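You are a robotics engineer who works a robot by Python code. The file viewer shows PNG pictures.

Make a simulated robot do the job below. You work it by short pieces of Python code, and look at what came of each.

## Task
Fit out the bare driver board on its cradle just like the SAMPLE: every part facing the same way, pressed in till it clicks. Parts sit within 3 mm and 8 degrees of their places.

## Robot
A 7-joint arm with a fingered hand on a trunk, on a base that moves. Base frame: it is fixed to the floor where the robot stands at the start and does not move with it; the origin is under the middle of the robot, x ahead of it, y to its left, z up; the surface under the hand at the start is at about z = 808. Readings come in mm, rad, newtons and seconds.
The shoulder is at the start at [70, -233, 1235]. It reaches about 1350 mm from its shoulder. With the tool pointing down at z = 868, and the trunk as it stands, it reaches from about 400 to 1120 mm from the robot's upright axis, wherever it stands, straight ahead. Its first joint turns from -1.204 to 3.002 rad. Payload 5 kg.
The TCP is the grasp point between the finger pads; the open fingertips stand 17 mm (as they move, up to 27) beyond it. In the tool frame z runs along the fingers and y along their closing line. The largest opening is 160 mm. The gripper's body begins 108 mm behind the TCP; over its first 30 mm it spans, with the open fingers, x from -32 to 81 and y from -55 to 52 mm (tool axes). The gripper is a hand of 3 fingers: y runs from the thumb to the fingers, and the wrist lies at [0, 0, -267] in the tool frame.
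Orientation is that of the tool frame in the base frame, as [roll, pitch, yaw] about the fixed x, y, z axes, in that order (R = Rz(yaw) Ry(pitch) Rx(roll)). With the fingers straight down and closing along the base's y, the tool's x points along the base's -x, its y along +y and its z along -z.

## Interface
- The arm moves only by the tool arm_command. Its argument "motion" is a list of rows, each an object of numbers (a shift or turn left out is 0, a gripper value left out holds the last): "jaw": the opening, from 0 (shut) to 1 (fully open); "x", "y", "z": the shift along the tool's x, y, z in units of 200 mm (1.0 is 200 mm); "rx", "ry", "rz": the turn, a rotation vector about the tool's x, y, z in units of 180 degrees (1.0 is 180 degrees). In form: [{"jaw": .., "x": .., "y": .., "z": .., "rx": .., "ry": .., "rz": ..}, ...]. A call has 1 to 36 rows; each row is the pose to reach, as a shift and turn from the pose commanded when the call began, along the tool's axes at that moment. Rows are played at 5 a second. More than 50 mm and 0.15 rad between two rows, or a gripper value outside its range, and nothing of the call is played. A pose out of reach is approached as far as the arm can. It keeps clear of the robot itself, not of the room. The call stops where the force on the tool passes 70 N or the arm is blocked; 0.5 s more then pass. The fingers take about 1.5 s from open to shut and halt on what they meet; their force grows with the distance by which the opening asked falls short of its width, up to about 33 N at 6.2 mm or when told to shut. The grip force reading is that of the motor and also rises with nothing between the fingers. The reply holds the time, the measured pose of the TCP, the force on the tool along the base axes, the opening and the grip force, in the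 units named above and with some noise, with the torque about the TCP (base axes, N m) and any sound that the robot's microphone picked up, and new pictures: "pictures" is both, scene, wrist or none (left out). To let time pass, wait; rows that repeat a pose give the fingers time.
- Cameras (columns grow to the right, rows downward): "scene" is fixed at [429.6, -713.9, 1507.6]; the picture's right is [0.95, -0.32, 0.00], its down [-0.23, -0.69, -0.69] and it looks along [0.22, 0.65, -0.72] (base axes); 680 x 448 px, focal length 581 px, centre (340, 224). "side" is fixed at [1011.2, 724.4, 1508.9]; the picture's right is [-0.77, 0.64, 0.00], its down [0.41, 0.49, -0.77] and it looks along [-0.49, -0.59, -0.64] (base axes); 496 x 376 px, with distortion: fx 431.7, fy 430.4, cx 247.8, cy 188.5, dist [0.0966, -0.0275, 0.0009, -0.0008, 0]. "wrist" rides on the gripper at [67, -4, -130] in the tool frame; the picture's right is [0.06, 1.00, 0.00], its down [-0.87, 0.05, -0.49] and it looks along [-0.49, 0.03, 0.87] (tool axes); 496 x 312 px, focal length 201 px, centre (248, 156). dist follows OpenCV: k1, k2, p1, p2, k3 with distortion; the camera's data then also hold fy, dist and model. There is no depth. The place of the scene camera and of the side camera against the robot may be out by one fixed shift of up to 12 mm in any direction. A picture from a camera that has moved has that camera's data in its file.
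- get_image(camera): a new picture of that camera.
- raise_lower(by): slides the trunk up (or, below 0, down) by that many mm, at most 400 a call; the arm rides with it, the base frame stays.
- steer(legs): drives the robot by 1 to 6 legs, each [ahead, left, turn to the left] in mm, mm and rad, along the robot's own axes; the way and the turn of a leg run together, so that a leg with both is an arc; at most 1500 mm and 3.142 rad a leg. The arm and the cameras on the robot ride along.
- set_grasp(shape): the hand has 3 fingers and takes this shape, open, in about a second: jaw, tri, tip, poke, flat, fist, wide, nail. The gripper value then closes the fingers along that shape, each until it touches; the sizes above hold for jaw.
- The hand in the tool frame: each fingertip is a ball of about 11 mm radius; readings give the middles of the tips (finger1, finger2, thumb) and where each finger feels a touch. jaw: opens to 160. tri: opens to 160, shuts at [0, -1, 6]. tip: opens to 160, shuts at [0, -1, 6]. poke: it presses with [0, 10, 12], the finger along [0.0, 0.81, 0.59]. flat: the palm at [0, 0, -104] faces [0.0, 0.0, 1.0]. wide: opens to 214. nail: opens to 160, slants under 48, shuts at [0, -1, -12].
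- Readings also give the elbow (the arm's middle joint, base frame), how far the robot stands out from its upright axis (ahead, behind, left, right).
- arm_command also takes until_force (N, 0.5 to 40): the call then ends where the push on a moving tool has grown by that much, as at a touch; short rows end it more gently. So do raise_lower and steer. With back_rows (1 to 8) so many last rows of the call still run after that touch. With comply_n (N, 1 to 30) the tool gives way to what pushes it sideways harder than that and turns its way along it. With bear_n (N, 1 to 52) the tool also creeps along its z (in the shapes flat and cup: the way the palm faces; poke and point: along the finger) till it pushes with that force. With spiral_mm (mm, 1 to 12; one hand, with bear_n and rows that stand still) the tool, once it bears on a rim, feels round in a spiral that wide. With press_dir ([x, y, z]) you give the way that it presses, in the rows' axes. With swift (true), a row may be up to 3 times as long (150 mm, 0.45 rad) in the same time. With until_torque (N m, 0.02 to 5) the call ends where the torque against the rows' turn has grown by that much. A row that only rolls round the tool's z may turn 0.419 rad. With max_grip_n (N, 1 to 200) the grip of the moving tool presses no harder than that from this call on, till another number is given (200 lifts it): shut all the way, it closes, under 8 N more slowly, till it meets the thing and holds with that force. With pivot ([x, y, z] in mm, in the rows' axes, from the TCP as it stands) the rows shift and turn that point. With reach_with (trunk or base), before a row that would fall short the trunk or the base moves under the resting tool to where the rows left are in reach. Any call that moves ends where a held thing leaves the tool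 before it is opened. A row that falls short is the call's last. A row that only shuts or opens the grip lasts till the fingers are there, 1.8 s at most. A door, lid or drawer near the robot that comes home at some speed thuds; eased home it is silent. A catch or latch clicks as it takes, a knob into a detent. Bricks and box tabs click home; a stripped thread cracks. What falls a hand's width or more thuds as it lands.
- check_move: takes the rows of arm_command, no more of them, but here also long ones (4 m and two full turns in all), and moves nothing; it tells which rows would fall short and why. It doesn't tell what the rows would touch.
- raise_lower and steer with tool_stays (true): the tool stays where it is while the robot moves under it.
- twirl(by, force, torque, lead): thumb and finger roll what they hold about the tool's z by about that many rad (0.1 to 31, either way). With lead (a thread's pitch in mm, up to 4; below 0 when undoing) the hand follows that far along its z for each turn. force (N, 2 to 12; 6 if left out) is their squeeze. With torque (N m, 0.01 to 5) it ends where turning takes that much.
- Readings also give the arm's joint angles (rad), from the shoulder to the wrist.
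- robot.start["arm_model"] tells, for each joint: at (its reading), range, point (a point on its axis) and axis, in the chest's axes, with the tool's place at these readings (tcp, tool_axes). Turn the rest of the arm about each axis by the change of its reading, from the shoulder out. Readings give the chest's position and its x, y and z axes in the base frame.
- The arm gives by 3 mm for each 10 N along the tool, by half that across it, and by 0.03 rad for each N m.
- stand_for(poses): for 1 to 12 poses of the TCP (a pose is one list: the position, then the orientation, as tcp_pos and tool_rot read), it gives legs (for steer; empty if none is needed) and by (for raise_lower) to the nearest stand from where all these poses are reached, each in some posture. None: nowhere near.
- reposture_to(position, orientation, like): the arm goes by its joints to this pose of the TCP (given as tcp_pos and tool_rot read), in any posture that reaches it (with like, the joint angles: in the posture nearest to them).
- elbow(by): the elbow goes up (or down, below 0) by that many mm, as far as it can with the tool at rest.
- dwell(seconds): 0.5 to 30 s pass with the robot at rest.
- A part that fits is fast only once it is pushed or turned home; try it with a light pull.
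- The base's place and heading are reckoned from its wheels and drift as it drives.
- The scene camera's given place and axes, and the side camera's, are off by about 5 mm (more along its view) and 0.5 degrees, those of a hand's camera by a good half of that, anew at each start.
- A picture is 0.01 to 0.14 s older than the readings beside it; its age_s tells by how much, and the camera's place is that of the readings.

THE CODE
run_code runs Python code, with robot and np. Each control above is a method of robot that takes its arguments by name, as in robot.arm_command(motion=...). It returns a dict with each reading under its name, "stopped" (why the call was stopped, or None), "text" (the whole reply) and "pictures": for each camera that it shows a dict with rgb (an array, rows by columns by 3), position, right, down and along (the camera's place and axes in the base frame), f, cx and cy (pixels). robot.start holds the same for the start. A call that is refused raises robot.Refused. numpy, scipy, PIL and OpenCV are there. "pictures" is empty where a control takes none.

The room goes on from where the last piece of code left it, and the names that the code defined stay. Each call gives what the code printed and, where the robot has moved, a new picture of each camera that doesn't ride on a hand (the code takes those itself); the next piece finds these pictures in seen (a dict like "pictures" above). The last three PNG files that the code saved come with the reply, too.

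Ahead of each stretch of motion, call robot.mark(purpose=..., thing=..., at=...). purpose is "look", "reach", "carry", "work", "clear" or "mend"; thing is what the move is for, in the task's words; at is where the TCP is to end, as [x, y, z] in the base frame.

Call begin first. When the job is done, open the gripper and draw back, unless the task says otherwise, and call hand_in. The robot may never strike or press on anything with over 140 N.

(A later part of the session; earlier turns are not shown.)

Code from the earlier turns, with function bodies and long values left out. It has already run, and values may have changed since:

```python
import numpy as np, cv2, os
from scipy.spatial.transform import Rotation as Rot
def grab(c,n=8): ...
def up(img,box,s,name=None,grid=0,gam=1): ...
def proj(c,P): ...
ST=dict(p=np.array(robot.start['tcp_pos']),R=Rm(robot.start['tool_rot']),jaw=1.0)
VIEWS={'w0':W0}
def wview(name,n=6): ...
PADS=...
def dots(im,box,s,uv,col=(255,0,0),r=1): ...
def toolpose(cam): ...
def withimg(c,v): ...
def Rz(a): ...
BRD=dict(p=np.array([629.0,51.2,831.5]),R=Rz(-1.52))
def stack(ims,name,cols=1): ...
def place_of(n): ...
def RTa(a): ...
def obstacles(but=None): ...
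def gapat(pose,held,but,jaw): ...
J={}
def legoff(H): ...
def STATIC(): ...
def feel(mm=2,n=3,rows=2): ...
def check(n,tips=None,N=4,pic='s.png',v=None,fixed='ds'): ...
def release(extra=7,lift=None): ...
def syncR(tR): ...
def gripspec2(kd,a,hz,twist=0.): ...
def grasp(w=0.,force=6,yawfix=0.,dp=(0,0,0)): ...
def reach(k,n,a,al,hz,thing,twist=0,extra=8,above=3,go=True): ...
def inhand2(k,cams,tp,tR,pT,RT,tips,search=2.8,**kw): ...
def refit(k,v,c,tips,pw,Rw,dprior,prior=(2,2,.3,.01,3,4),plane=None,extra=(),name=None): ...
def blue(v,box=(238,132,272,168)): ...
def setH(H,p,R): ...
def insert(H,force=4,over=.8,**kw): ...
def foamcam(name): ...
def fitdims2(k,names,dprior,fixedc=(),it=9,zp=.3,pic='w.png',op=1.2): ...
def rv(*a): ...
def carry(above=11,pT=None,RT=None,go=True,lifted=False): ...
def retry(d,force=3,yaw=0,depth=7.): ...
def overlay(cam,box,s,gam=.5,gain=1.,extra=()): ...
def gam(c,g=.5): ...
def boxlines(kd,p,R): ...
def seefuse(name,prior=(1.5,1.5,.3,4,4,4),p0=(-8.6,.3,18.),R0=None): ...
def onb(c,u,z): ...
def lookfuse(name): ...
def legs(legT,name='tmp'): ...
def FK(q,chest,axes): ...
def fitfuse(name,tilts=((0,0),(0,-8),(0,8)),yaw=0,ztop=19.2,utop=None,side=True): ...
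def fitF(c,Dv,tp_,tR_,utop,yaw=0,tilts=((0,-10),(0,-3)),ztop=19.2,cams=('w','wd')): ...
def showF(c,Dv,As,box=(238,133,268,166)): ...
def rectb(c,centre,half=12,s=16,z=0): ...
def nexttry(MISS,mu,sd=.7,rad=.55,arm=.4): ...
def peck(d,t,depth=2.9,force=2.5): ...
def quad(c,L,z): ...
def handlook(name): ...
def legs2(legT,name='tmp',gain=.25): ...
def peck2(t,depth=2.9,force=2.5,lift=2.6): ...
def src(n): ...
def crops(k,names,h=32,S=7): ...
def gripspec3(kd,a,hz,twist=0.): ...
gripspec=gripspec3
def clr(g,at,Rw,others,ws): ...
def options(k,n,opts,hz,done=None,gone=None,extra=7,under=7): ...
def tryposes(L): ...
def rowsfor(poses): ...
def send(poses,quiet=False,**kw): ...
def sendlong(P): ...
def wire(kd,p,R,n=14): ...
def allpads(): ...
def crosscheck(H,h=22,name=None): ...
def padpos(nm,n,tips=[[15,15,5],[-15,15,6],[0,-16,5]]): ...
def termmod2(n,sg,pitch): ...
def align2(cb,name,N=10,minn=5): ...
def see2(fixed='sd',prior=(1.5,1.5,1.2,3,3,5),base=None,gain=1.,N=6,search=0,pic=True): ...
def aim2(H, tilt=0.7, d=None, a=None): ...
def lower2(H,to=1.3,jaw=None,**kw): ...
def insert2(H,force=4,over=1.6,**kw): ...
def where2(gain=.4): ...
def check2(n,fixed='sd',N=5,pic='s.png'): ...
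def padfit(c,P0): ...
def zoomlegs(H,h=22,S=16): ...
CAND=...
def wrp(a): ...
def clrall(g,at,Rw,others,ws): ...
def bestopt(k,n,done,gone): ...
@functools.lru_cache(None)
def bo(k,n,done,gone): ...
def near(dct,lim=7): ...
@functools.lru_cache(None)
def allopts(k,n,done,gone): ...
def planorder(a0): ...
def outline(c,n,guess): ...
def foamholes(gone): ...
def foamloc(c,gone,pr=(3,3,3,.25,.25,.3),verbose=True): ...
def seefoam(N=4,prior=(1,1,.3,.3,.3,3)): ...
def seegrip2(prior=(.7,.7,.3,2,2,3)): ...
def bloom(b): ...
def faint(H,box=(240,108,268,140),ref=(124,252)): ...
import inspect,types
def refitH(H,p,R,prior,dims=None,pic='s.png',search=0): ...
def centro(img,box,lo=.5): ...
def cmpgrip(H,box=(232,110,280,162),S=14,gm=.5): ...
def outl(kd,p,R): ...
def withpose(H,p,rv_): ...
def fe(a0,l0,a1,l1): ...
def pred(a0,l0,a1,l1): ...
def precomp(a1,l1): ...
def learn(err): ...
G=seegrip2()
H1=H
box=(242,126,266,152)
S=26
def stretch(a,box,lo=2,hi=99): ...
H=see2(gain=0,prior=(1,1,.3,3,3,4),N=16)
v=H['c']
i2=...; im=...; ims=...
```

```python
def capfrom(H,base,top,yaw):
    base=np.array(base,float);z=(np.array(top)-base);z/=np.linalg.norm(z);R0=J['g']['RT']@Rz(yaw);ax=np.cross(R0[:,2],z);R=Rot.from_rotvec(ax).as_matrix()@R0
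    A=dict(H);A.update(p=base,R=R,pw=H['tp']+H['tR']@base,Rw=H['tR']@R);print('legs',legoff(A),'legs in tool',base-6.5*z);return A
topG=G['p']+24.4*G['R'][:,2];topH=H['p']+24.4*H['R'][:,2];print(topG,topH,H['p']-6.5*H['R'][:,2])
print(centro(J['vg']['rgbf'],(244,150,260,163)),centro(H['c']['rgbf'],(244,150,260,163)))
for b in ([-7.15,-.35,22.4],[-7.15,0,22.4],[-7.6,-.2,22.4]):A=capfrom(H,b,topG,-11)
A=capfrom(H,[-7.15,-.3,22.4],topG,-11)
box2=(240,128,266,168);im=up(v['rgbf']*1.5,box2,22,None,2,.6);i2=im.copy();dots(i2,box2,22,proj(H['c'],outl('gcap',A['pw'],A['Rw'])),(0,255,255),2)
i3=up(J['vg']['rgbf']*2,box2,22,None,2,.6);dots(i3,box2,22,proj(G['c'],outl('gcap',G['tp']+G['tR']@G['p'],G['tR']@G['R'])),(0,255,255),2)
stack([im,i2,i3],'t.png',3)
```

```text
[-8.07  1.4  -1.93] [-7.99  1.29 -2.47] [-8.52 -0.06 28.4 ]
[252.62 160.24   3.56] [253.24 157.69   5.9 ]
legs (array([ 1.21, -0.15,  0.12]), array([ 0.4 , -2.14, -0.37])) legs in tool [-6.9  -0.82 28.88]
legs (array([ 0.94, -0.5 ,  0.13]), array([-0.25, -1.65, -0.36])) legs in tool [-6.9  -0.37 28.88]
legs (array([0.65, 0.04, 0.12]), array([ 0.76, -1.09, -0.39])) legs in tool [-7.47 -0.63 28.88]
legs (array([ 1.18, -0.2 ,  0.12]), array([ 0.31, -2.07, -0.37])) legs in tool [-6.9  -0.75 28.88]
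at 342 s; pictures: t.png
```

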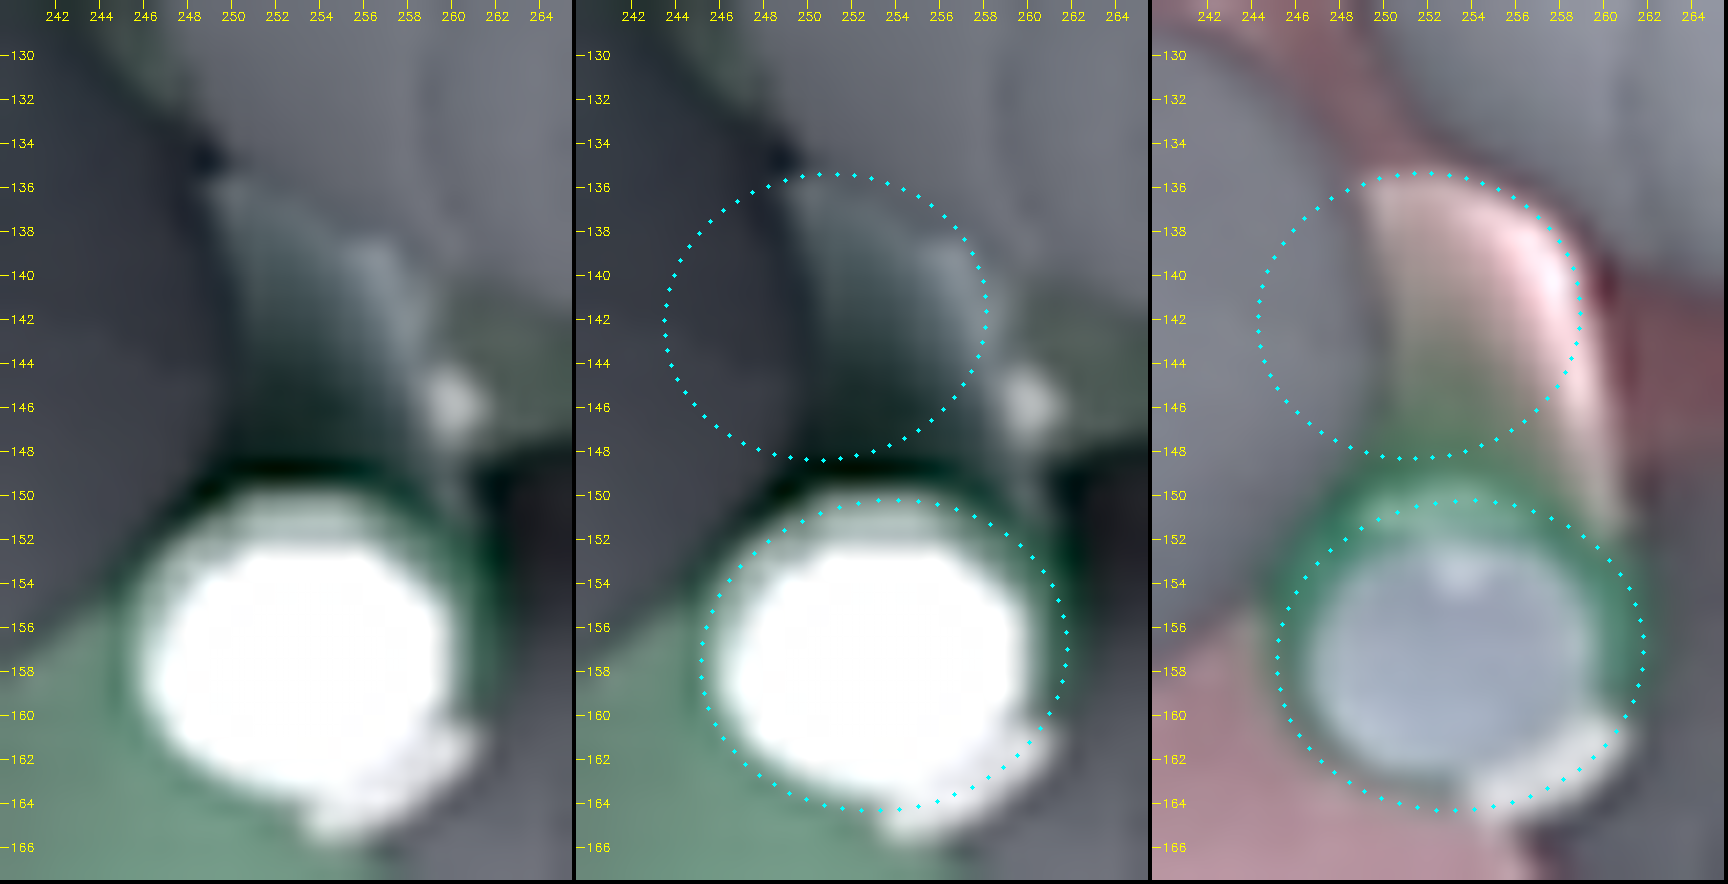

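```python
A=capfrom(H,[-7.2,-.2,22.4],topG,-12);J['H']=H=A;d,a=legoff(H);p=ST['p']+BRD['R']@[-d[0]+H['lag'][0],-d[1]+H['lag'][1],0]
robot.mark(purpose='mend',thing=J['thing'],at=[float(x) for x in p+[0,0,2]])
J['r']=r=send([(ST['p']+[0,0,2.2],ST['R'],None),(p+[0,0,2.8],ST['R'],None)]);s=where2(gain=.5);H=J['H']
v=wview('tmp',12);im=up(v['rgbf']*1.5,box2,22,None,2,.6);i2=im.copy();dots(i2,box2,22,proj(A['c'],outl('gcap',A['pw'],A['Rw'])),(0,255,255),2);stack([im,i2],'t.png',2)
```

```text
legs (array([ 1.05, -0.26,  0.12]), array([ 0.21, -1.83, -1.37])) legs in tool [-6.97 -0.63 28.88]
t 343.0 tcp [634.1, -26.0, 864.4] err [0.9  1.08 1.18] rot err deg [-0.05 -0.28 -0.11] F [-0.1, 0.7, -0.7] T [0.0, -0.01, -0.01] w 0.2 ff 6.6 stop None
   | touch: [-, [-11.9, 6.2, 6.8], [-3.2, -4.3, 5.6]]
   | joints allow a turn about the tool's z of: [3.84, -2.269]
tool [633.36 -26.74 863.37] err [0.17 0.34 0.16] seat off [-0.02  0.3   9.57] legs [0.2  0.32 3.07]
at 343 s; pictures: scene, side, t.png
```

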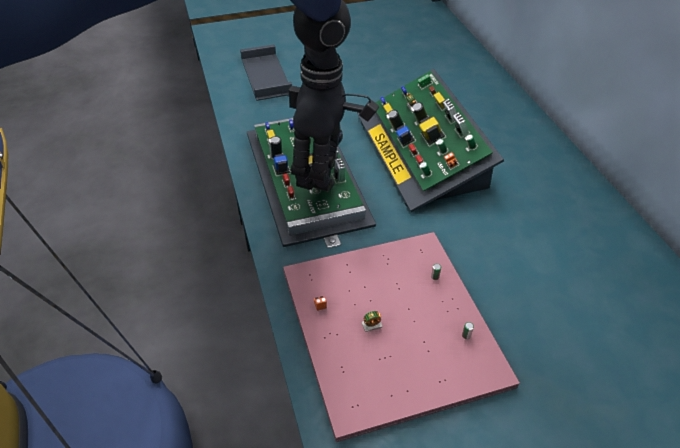

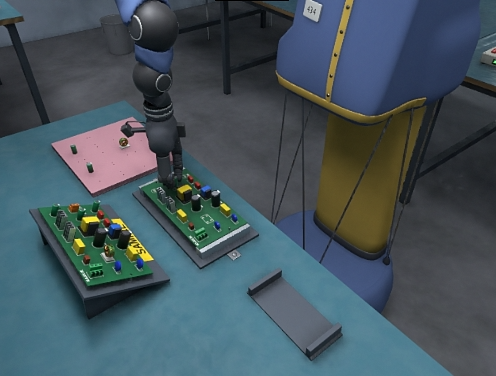

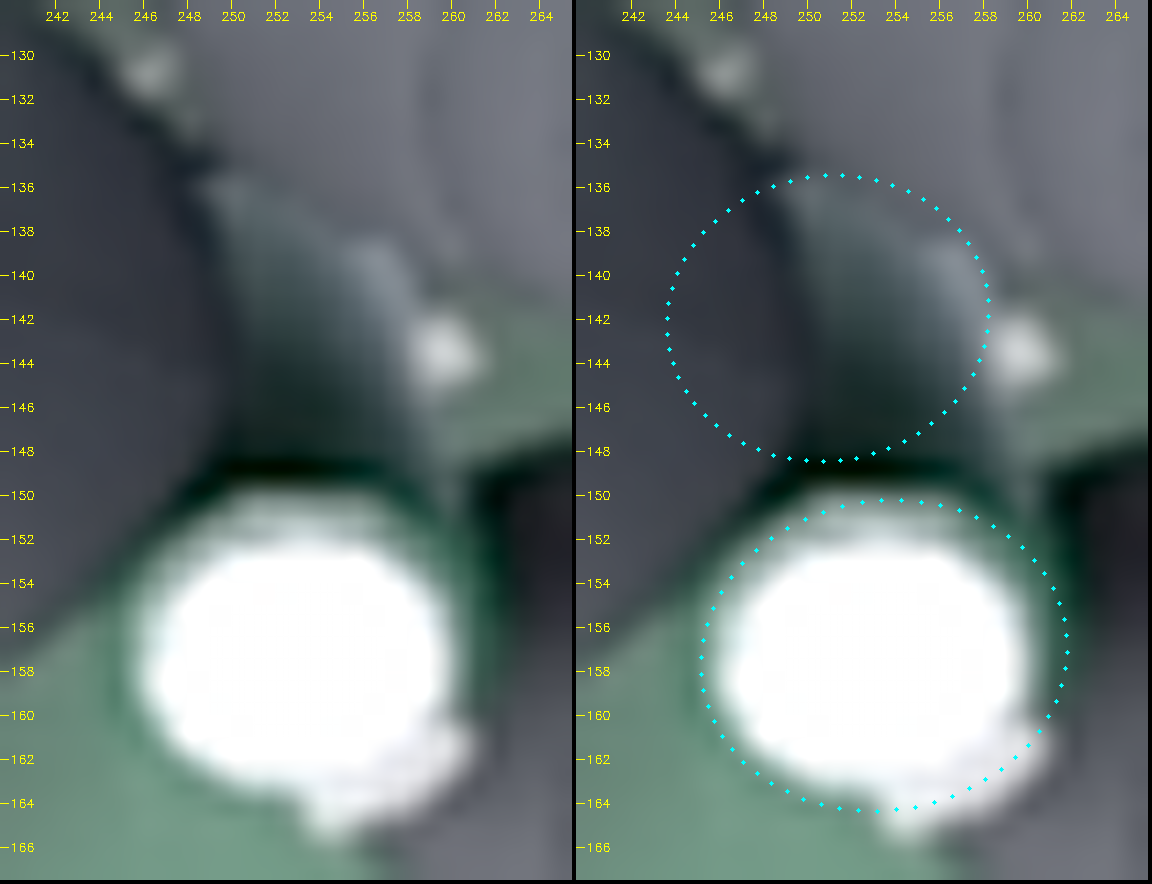

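```python
r=insert2(H,force=3,tilt=0,over=1.8,a=(0,0,-1)); s=where2()
```

```text
t 345.2 tcp [632.8, -25.4, 855.0] err [-0.43  1.55  2.99] rot err deg [ 0.17 -0.09 -0.14] F [0.1, -1.0, 0.0] T [-0.01, 0.01, 0.02] w 0.4 ff 6.9 stop stopped in row 8: the force on the tool changed by as much as was asked; the commanded pose now lies on the row's line, as far along as the tool got
   | touch: [-, [-11.2, 5.3, 7.5], [-4.2, -3.9, 5.3]]
   | joints allow a turn about the tool's z of: [3.84, -2.269]
   | heard: snap
   | stopped in row 8: the force on the tool changed by as much as was asked; the commanded pose now lies on the row's line, as far along as the tool got
[[14.9, 6.4, 4.6], [-14.5, 13.4, 7.2], [0.0, -12.9, 4.7]]
tool [633.38 -27.04 853.76] err [ 0.15 -0.09  1.75] seat off [-0.12 -0.1  -0.04] legs [ 0.08 -0.08 -6.53]
at 345 s; pictures: scene, side
```

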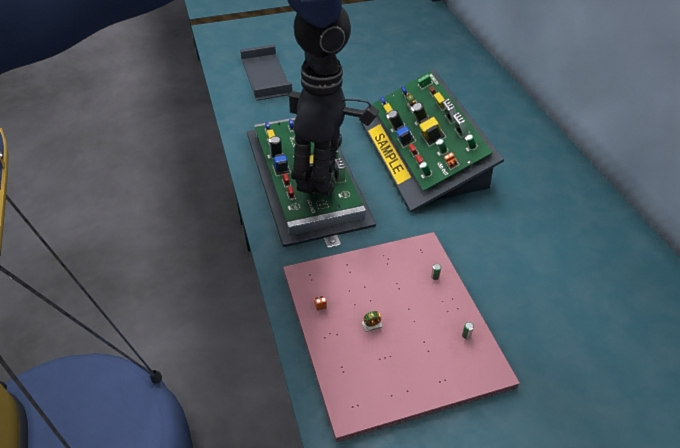

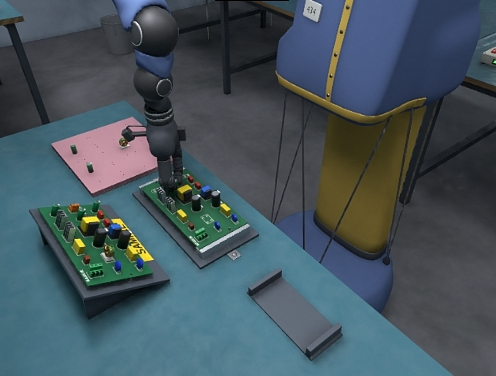

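```python
print([gapat((ST['p']+[0,0,z],ST['R'],12.7/160),None,None,12.7/160) for z in (0,2,8,20,30)])
release(extra=3,lift=30); G=check2('gcapB');planorder(-53)
```

```text
[5.4, 5.7, 6.7, 9.6, 14.6]
t 347.4 tcp [631.5, -25.8, 885.6] err [-1.79  1.19  1.84] rot err deg [ 0.17 -0.09 -0.14] F [0.8, 0.4, 0.0] T [0.02, 0.02, -0.01] w 13.8 ff 0.1 stop None
   | joints allow a turn about the tool's z of: [3.84, -2.269]
scene aligned by [ 1.21 -0.25  0.08] 2; side aligned by [ 1.16 -0.35 -0.28] 2; 
SEAT gcapB [-1.27  0.9  -0.5 ] [1.69 1.9  0.03] e 2.3
16.151265567379497
orange orange [   3.8   14.7   27.7  180.    27.    19.3 -153.    27. ]
gcap3 gcapC [   4.3    5.9   69.9  -30.   -27.    22.   -57.  -147. ]
gcap2 gcapA [  4.6   6.7  99.  -15.  -27.   22.  -42.  -42. ]
toroid toroid [   3.6    4.5   99.   180.     0.    24.5 -180.   -90. ]
at 347 s; pictures: scene, side, s.png
```

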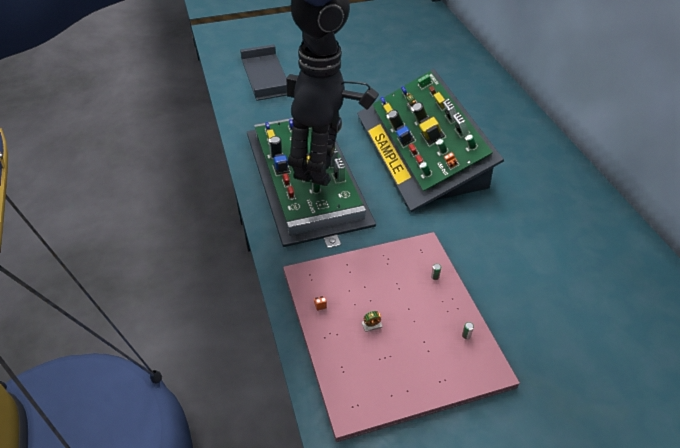

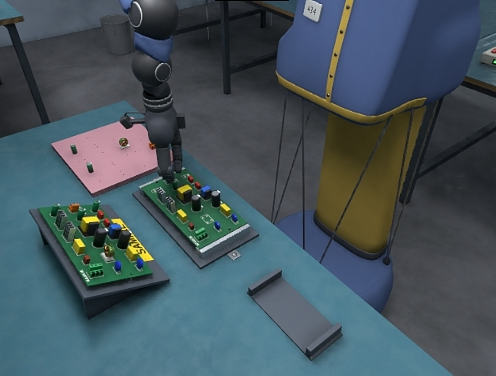

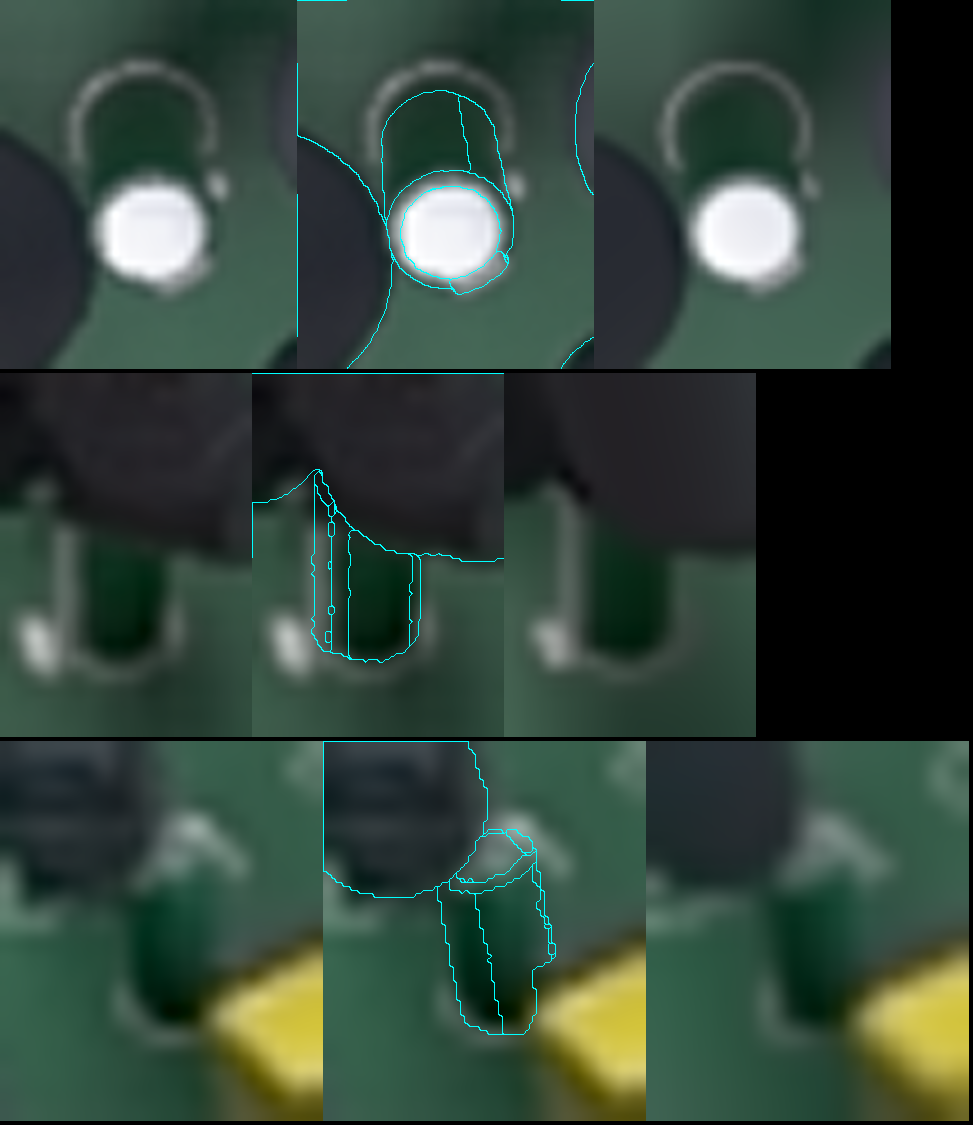

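```python
ims=[up(VIEWS[n]['rgbf']*1.5,(215,100,295,180),7,None,10,.7) for n in ('gterm_g','gterm_b84','redA_b26','discA_b36')];stack(ims,'t.png',4)
print(CAND['orange'],CAND['gcap'][:6],len(CAND['gcap']))
options('orange','orange',[(180,0,27),(0,180,-27),(0,180,27),(180,0,-27)],19.3,extra=7)
for a,t in ((180,27),(180,-27)):print(gripspec('orange',a,19.3,t))
tryposes([([566,-238,840],27),(place_of('orange')+[0,0,40],-153),(place_of('orange')+[0,0,19],-153)])
```

```text
[(0, -27, 19.3), (0, 27, 19.3), (180, -27, 19.3), (180, 27, 19.3)] [(-165, -27, 22), (-165, -27, 26), (-150, -27, 22), (-150, -27, 26), (-135, -27, 22), (-135, -27, 26)] 48
orange orange a 180 al 0 tw 27 w 11.7 board {} foam {}
orange orange a 0 al 180 tw -27 w 11.7 board {} foam {}
orange orange a 0 al 180 tw 27 w 11.7 board {'gcapB': -11.2} foam {}
orange orange a 180 al 0 tw -27 w 11.7 board {'gcapB': -11.3, 'hsA': 4.6} foam {}
{'RT': array([[ 0.45,  0.89,  0.  ],
       [ 0.89, -0.45,  0.  ],
       [ 0.  ,  0.  , -1.  ]]), 'pT': array([ 4.49,  1.58, 19.3 ]), 'w': np.float64(11.659999999991303), 'kd': 'orange'}
{'RT': array([[-0.45,  0.89,  0.  ],
       [ 0.89,  0.45,  0.  ],
       [-0.  ,  0.  , -1.  ]]), 'pT': array([-10.91,  -1.68,  19.3 ]), 'w': np.float64(11.659999999991303), 'kd': 'orange'}
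10 every row is in reach
at 347 s; pictures: scene, side
```

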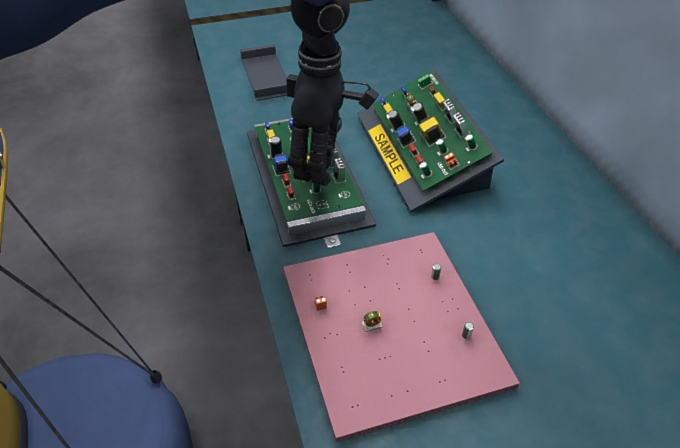

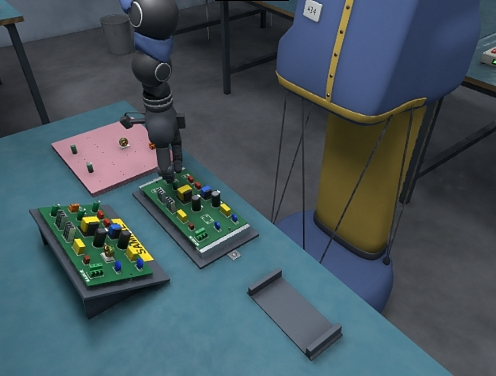

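View /tmp/t.png

```text
The path /tmp/t.png does not exist. Please provide a valid path.
```

```python
import os;print(os.getcwd())
ims=[up(VIEWS[n]['rgbf']*1.5,(215,100,295,180),6,None,10,.7) for n in ('gterm_g','gterm_b84','redA_b26','discA_b36')]
c=G['V'][0].cam if hasattr(G['V'][0],'cam') else None;tp,tR=toolpose(c)
for kd,a,t,hz,tips in (('orange',180,27,19.3,[[15,14.5,6],[-15,10,6],[0,-14.5,5]]),('orange',0,-27,19.3,[[15,10,6],[-15,14.5,6],[0,-14.5,5]]),('gcap',0,27,22,[[15,13.5,6],[-15,8,6],[0,-12.5,5]])):
    g=gripspec(kd,a,hz,t);bx=(215,100,295,180);im=up(np.zeros((312,496,3))+40,bx,6,None,10,1)
    dots(im,bx,6,proj(c,outl(kd,tp+tR@g['pT'],tR@g['RT'])),(255,160,0),1)
    dots(im,bx,6,proj(c,np.array([tp+tR@(g['pT']+g['RT']@[x,y,-z]) for x,y in PADS[kd] for z in np.linspace(0,6.5,6)])),(255,255,0),1)
    for q in tips:
        u=np.random.randn(700,3);u/=np.linalg.norm(u,axis=1)[:,None];dots(im,bx,6,proj(c,tp+(np.array(q)+11*u)@tR.T),(0,160,255),1)
    ims.append(im)
stack(ims,'s.png',4)
```

```text
/workdir/runs/start0
at 347 s; pictures: s.png
```

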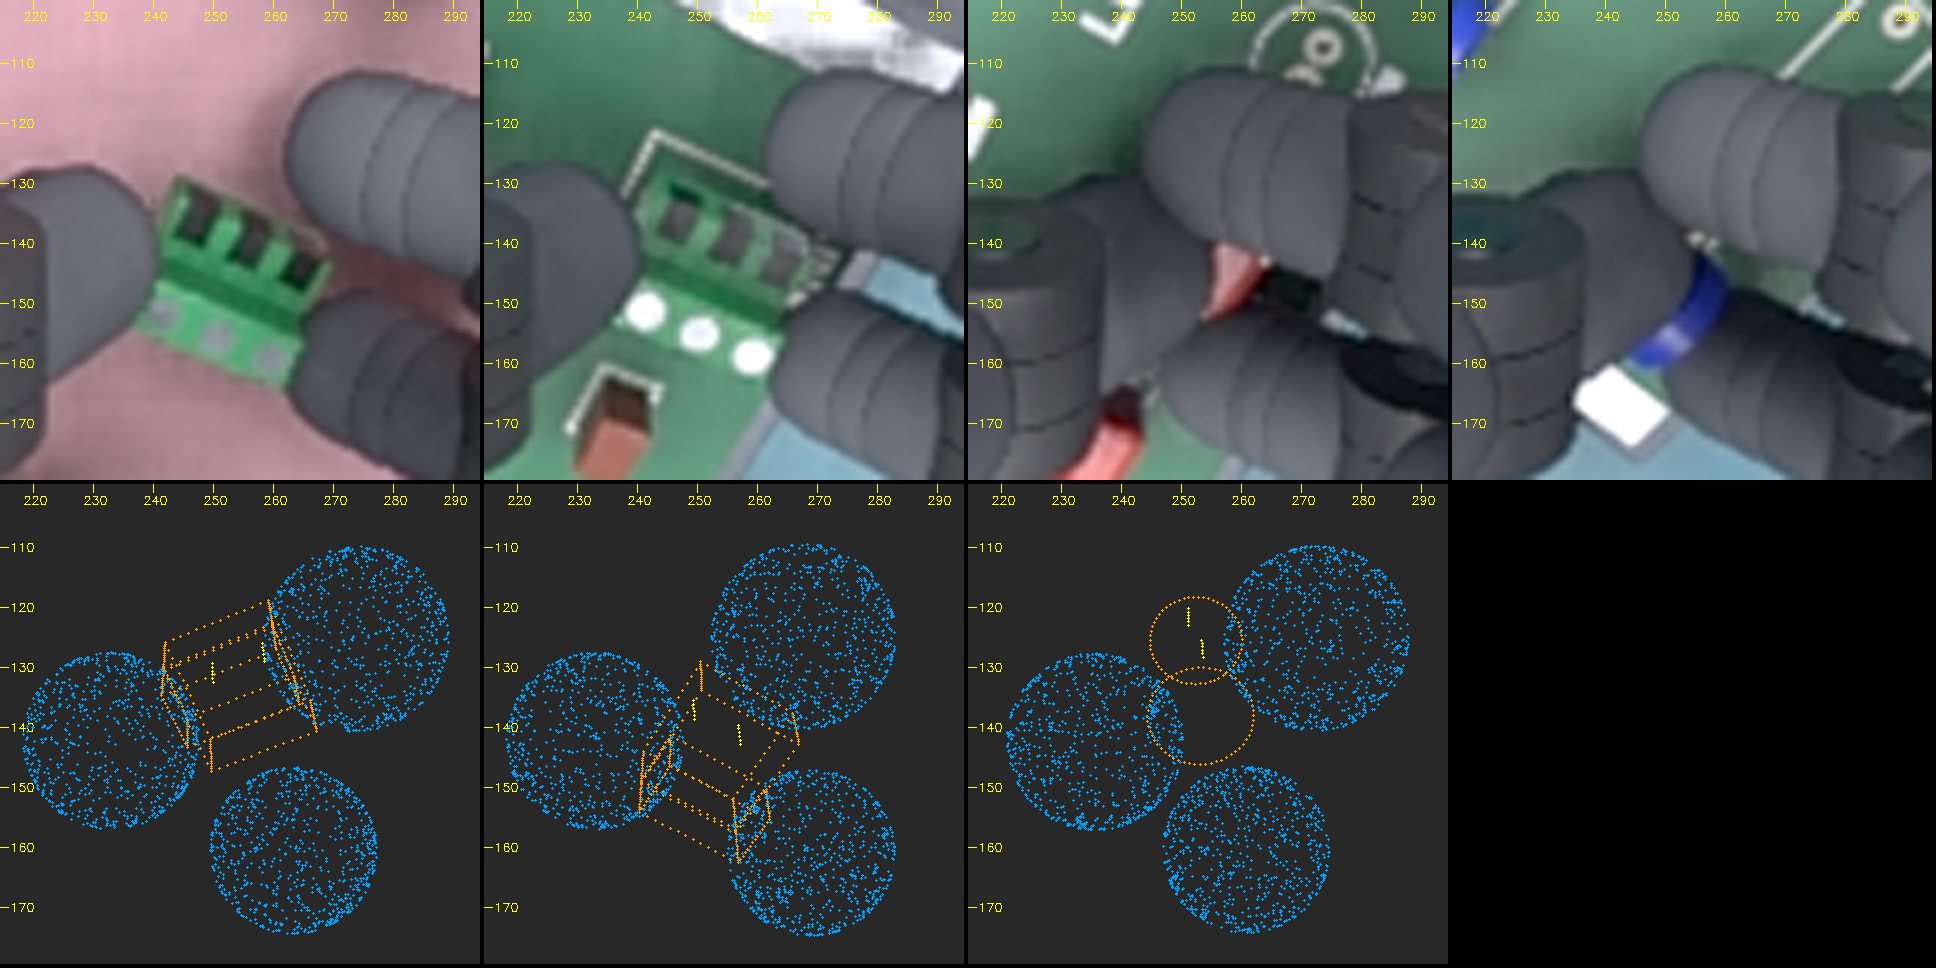

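```python
precomp(27,1)
Hf=reach('orange','orange',-180,0,19.7,'orange terminal',twist=27,extra=8,above=4.5)
```

```text
precomp [-1.57  0.5   0.35]
grip [ 4.49  1.58 19.7 ] w 11.7 tcp [ 569.61 -235.18  833.7 ] alpha 27
path rows 12 top 891 gap (13.3, 'gcapB', 0)
t 350.3 tcp [571.8, -233.1, 838.8] err [2.19 2.08 0.6 ] rot err deg [ 0.13 -0.41 -0.34] F [-0.3, 1.3, 0.6] T [-0.04, 0.03, 0.03] w 19.6 ff 0.0 stop None
   | joints allow a turn about the tool's z of: [2.618, -3.316]
foamloc [ 0.72 -1.39 -1.76  0.1   0.12  0.12] n 18 [np.str_('bcap1'), np.str_('blueT'), np.str_('gterm'), np.str_('hs1'), np.str_('hs2'), np.str_('red1'), np.str_('red2'), np.str_('ybox2')] rms 0.06
foam: tool [ 571.95 -233.61  837.86] err [ 2.34  1.57 -0.34] part in tool [ 7.15  2.99 23.46] want [ 4.49  1.58 19.7 ] turn [ 0.26 -0.52  0.39] e 2.6 on grid [0.1  0.01 0.37]
at 350 s; pictures: scene, side, s.png, w.png
```

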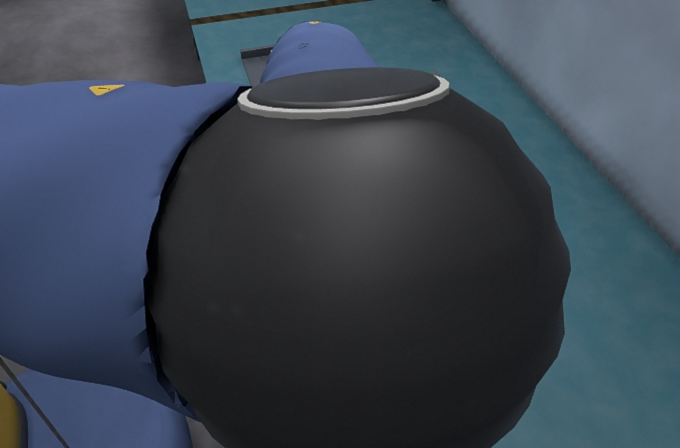

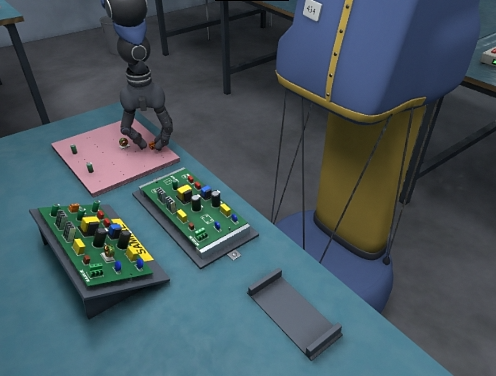

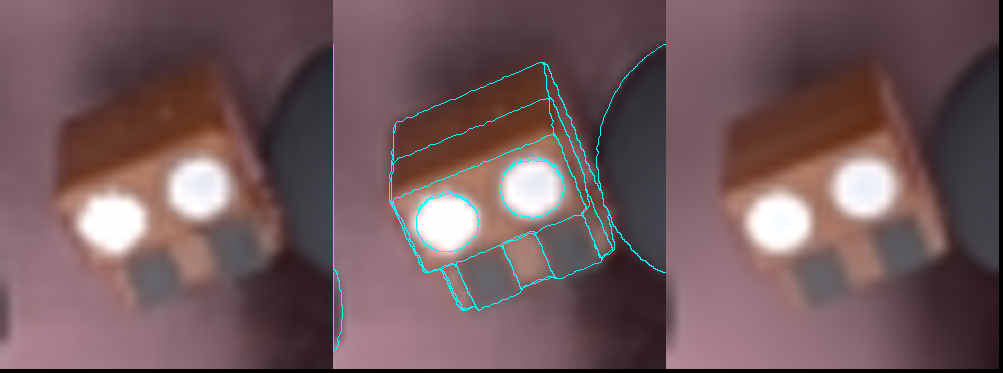

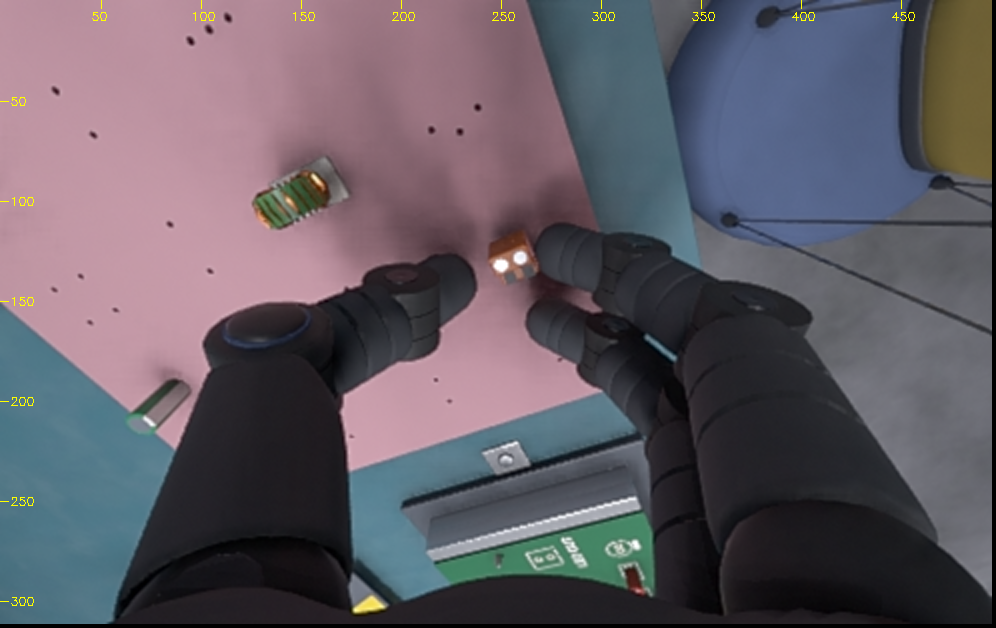

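```python
learn([2.34,1.57,-.34])
grasp(w=3.2,force=7);G=seegrip2()
```

```text
t 351.6 tcp [568.9, -233.7, 834.7] err [-0.55  1.6   0.59] rot err deg [ 0.13 -0.41 -0.34] F [-0.3, -0.1, 0.6] T [0.02, 0.0, 0.0] w 8.8 ff 7.1 stop None
   | mean force: [0.27, 0.46, -0.29]
   | touch: [[10.3, 8.8, 4.7], -, [5.1, -5.5, 5.5]]
   | joints allow a turn about the tool's z of: [2.618, -3.316]
[[14.4, 15.7, 5.6], [-14.8, 9.8, 5.4], [0.2, -14.1, 4.2]]
foamloc [ 0.94 -0.95 -0.74 -0.01  0.07  0.03] n 16 [np.str_('blueT'), np.str_('gterm'), np.str_('hs1'), np.str_('red1'), np.str_('red2'), np.str_('ybox2')] rms 0.07
grid says [ 4.22  0.37 20.74] [ 0.15 -0.18  0.16] fit [ 3.68  1.46 20.22] [0.58 6.09 2.95] e 2.3
at 352 s; pictures: scene, side, d.png
```

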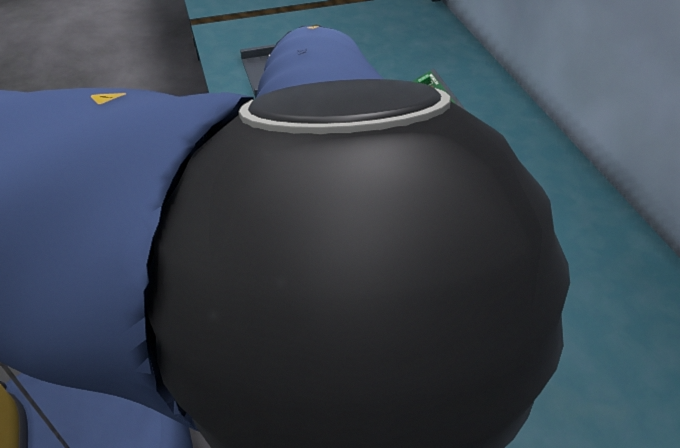

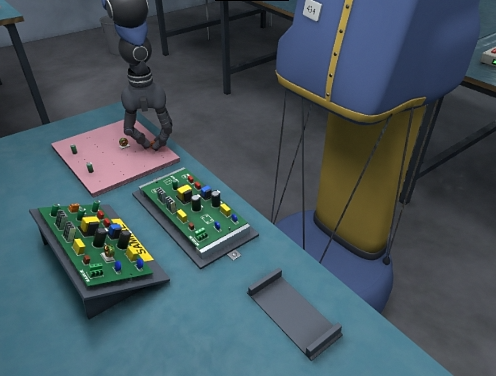

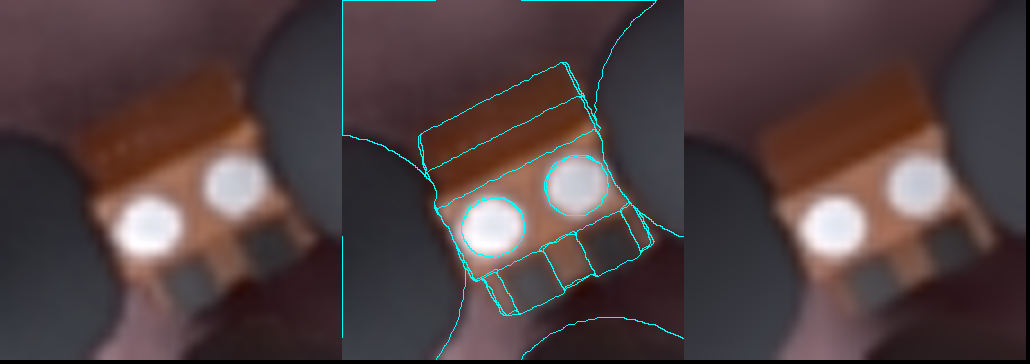

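```python
g=J['g'];RTc=g['RT']@Rot.from_rotvec(np.radians([.4,4.5,2.5])).as_matrix()
P=carry(above=12.5,pT=G['p'],RT=RTc,go=False);print(robot.check_move(motion=rowsfor(P))['text'].split('\n')[0])
carry(above=12.5,pT=G['p'],RT=RTc);J['base']=dict(p=G['p'],R=G['R'])
H=see2(prior=(1.5,1.5,.5,4,4,6),search=2.1);zoomlegs(H,h=24,S=14)
```

```text
path rows 26 top 899 gap (17.2, 'gcapB', 25)
every row is in reach
path rows 26 top 899 gap (17.2, 'gcapB', 25)
t 357.3 tcp [620.7, -61.9, 863.9] err [-0.66 -0.71 -0.04] rot err deg [ 0.22 -0.29 -0.06] F [0.1, -0.4, -0.2] T [0.0, 0.0, 0.0] w 8.2 ff 7.2 stop None
   | touch: [[11.1, 7.9, 4.7], -, [5.4, -5.6, 4.8]]
   | joints allow a turn about the tool's z of: [5.411, -0.524]
[[15.4, 15.6, 5.8], [-15.1, 10.0, 4.4], [-0.1, -14.9, 4.2]]
2 0.02 0.07] n 5360 ncc 0.92 tool [622.11 -63.51 863.44] err [ 0.75 -2.32 -0.51]
scene aligned by [ 1.28 -0.35  0.02] 1; side aligned by [ 0.86 -0.23 -0.23] 1; 
part in tool [ 4.56  1.92 19.31] [0.05 1.81 2.94] sd [0.02 0.04 0.08 0.23 0.22 0.19] e 3.7 
  LEGS off [ 2.1  -1.95  6.5 ] turn [-0.77 -3.17  0.48]
at 357 s; pictures: scene, side, s.png, t.png
```

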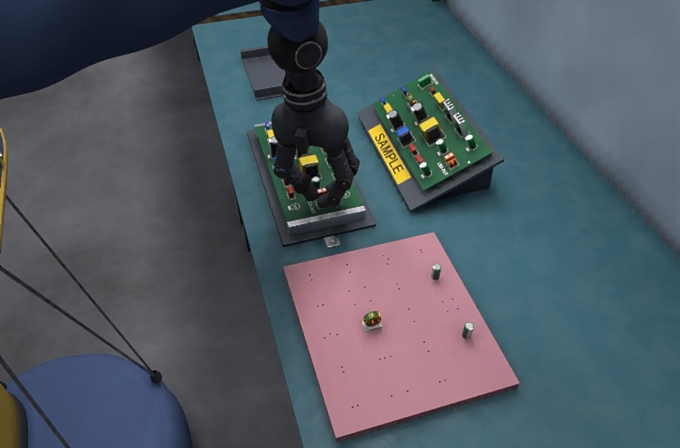

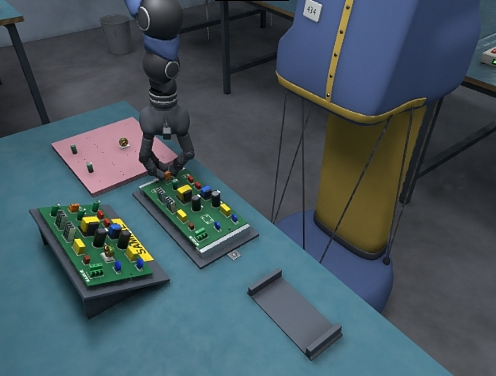

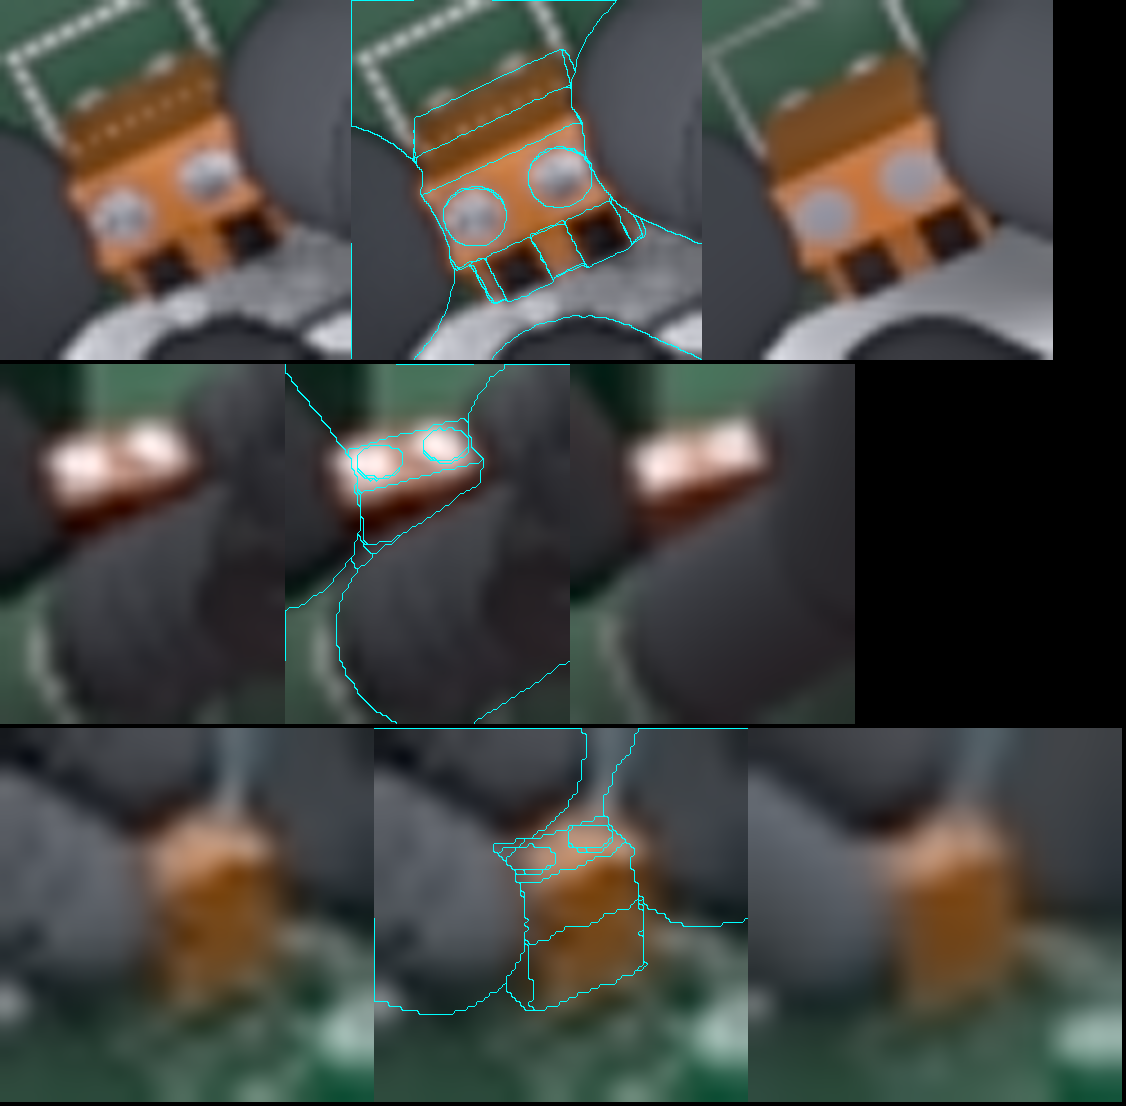

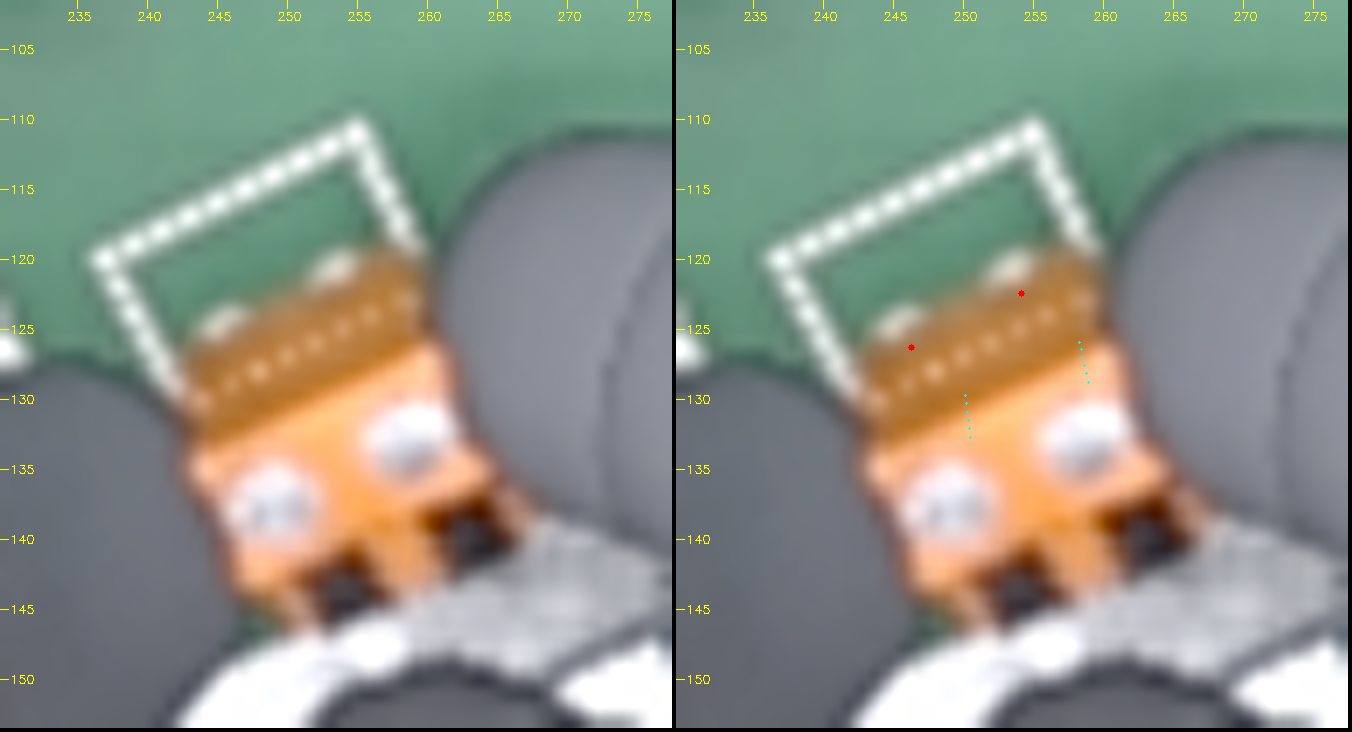

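```python
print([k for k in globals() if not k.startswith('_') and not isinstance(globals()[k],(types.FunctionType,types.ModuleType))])
print(BRD, BRD['R'].T@(place_of('gterm')-BRD['p']))
print([ (o if not isinstance(o,tuple) else o[0]) for o in obstacles()] if not isinstance(obstacles(),dict) else list(obstacles()))
c=H['c'];stack([up(c['rgbf']*1.2,(0,0,496,312),3,None,50,.8)],'s.png')
```

```text
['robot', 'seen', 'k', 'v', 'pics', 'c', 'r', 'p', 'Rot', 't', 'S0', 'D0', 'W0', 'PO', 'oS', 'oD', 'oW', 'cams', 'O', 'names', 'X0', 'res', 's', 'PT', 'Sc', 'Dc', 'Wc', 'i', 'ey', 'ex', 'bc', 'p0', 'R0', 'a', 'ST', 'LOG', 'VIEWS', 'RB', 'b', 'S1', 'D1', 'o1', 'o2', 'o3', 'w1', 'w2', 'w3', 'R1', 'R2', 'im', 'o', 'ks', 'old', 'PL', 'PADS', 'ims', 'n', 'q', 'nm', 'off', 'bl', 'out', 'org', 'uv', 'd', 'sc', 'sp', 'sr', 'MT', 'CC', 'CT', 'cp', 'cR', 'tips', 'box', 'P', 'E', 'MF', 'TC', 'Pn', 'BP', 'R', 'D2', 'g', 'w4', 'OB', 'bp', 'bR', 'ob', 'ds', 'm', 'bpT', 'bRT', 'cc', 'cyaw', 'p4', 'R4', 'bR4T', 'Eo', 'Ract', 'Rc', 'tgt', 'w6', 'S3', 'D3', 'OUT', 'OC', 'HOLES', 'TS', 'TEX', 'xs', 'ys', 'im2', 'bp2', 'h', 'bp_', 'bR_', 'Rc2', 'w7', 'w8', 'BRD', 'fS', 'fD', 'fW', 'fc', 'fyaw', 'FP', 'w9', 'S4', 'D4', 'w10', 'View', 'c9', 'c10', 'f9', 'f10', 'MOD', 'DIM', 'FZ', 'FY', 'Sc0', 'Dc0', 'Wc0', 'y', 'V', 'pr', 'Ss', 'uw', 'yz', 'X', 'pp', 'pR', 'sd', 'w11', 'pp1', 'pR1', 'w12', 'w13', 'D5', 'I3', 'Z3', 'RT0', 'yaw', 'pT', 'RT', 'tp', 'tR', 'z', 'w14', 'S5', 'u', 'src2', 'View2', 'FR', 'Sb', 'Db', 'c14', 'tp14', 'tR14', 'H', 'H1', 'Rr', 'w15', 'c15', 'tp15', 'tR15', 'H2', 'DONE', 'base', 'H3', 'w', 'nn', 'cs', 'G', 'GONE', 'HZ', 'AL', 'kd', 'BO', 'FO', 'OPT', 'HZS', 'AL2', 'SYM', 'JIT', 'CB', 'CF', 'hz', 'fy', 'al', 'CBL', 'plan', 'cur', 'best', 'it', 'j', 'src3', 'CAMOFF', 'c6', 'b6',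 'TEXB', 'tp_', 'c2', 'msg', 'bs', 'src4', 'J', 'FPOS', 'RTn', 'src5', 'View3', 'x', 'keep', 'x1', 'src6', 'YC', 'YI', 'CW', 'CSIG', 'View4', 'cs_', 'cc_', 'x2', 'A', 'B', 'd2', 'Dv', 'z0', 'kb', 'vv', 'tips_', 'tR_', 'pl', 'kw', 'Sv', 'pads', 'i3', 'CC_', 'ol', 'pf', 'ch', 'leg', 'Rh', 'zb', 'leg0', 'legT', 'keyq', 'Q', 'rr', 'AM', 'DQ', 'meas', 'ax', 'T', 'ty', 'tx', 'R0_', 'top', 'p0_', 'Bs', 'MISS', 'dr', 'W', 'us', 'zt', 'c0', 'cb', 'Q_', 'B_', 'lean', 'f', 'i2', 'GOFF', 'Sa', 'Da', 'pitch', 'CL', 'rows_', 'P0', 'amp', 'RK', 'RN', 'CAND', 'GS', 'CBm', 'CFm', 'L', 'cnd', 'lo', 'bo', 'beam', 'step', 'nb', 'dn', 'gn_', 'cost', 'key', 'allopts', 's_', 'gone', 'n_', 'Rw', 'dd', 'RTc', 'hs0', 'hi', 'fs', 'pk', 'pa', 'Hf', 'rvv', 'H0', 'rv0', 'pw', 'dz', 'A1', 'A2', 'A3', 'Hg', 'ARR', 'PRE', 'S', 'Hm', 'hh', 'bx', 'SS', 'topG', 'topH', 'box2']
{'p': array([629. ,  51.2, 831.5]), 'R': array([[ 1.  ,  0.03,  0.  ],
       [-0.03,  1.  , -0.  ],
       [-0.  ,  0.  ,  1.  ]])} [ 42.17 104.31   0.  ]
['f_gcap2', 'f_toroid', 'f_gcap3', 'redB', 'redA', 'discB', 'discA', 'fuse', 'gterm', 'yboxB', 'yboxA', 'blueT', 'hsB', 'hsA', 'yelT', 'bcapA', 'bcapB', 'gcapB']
at 357 s; pictures: s.png
```

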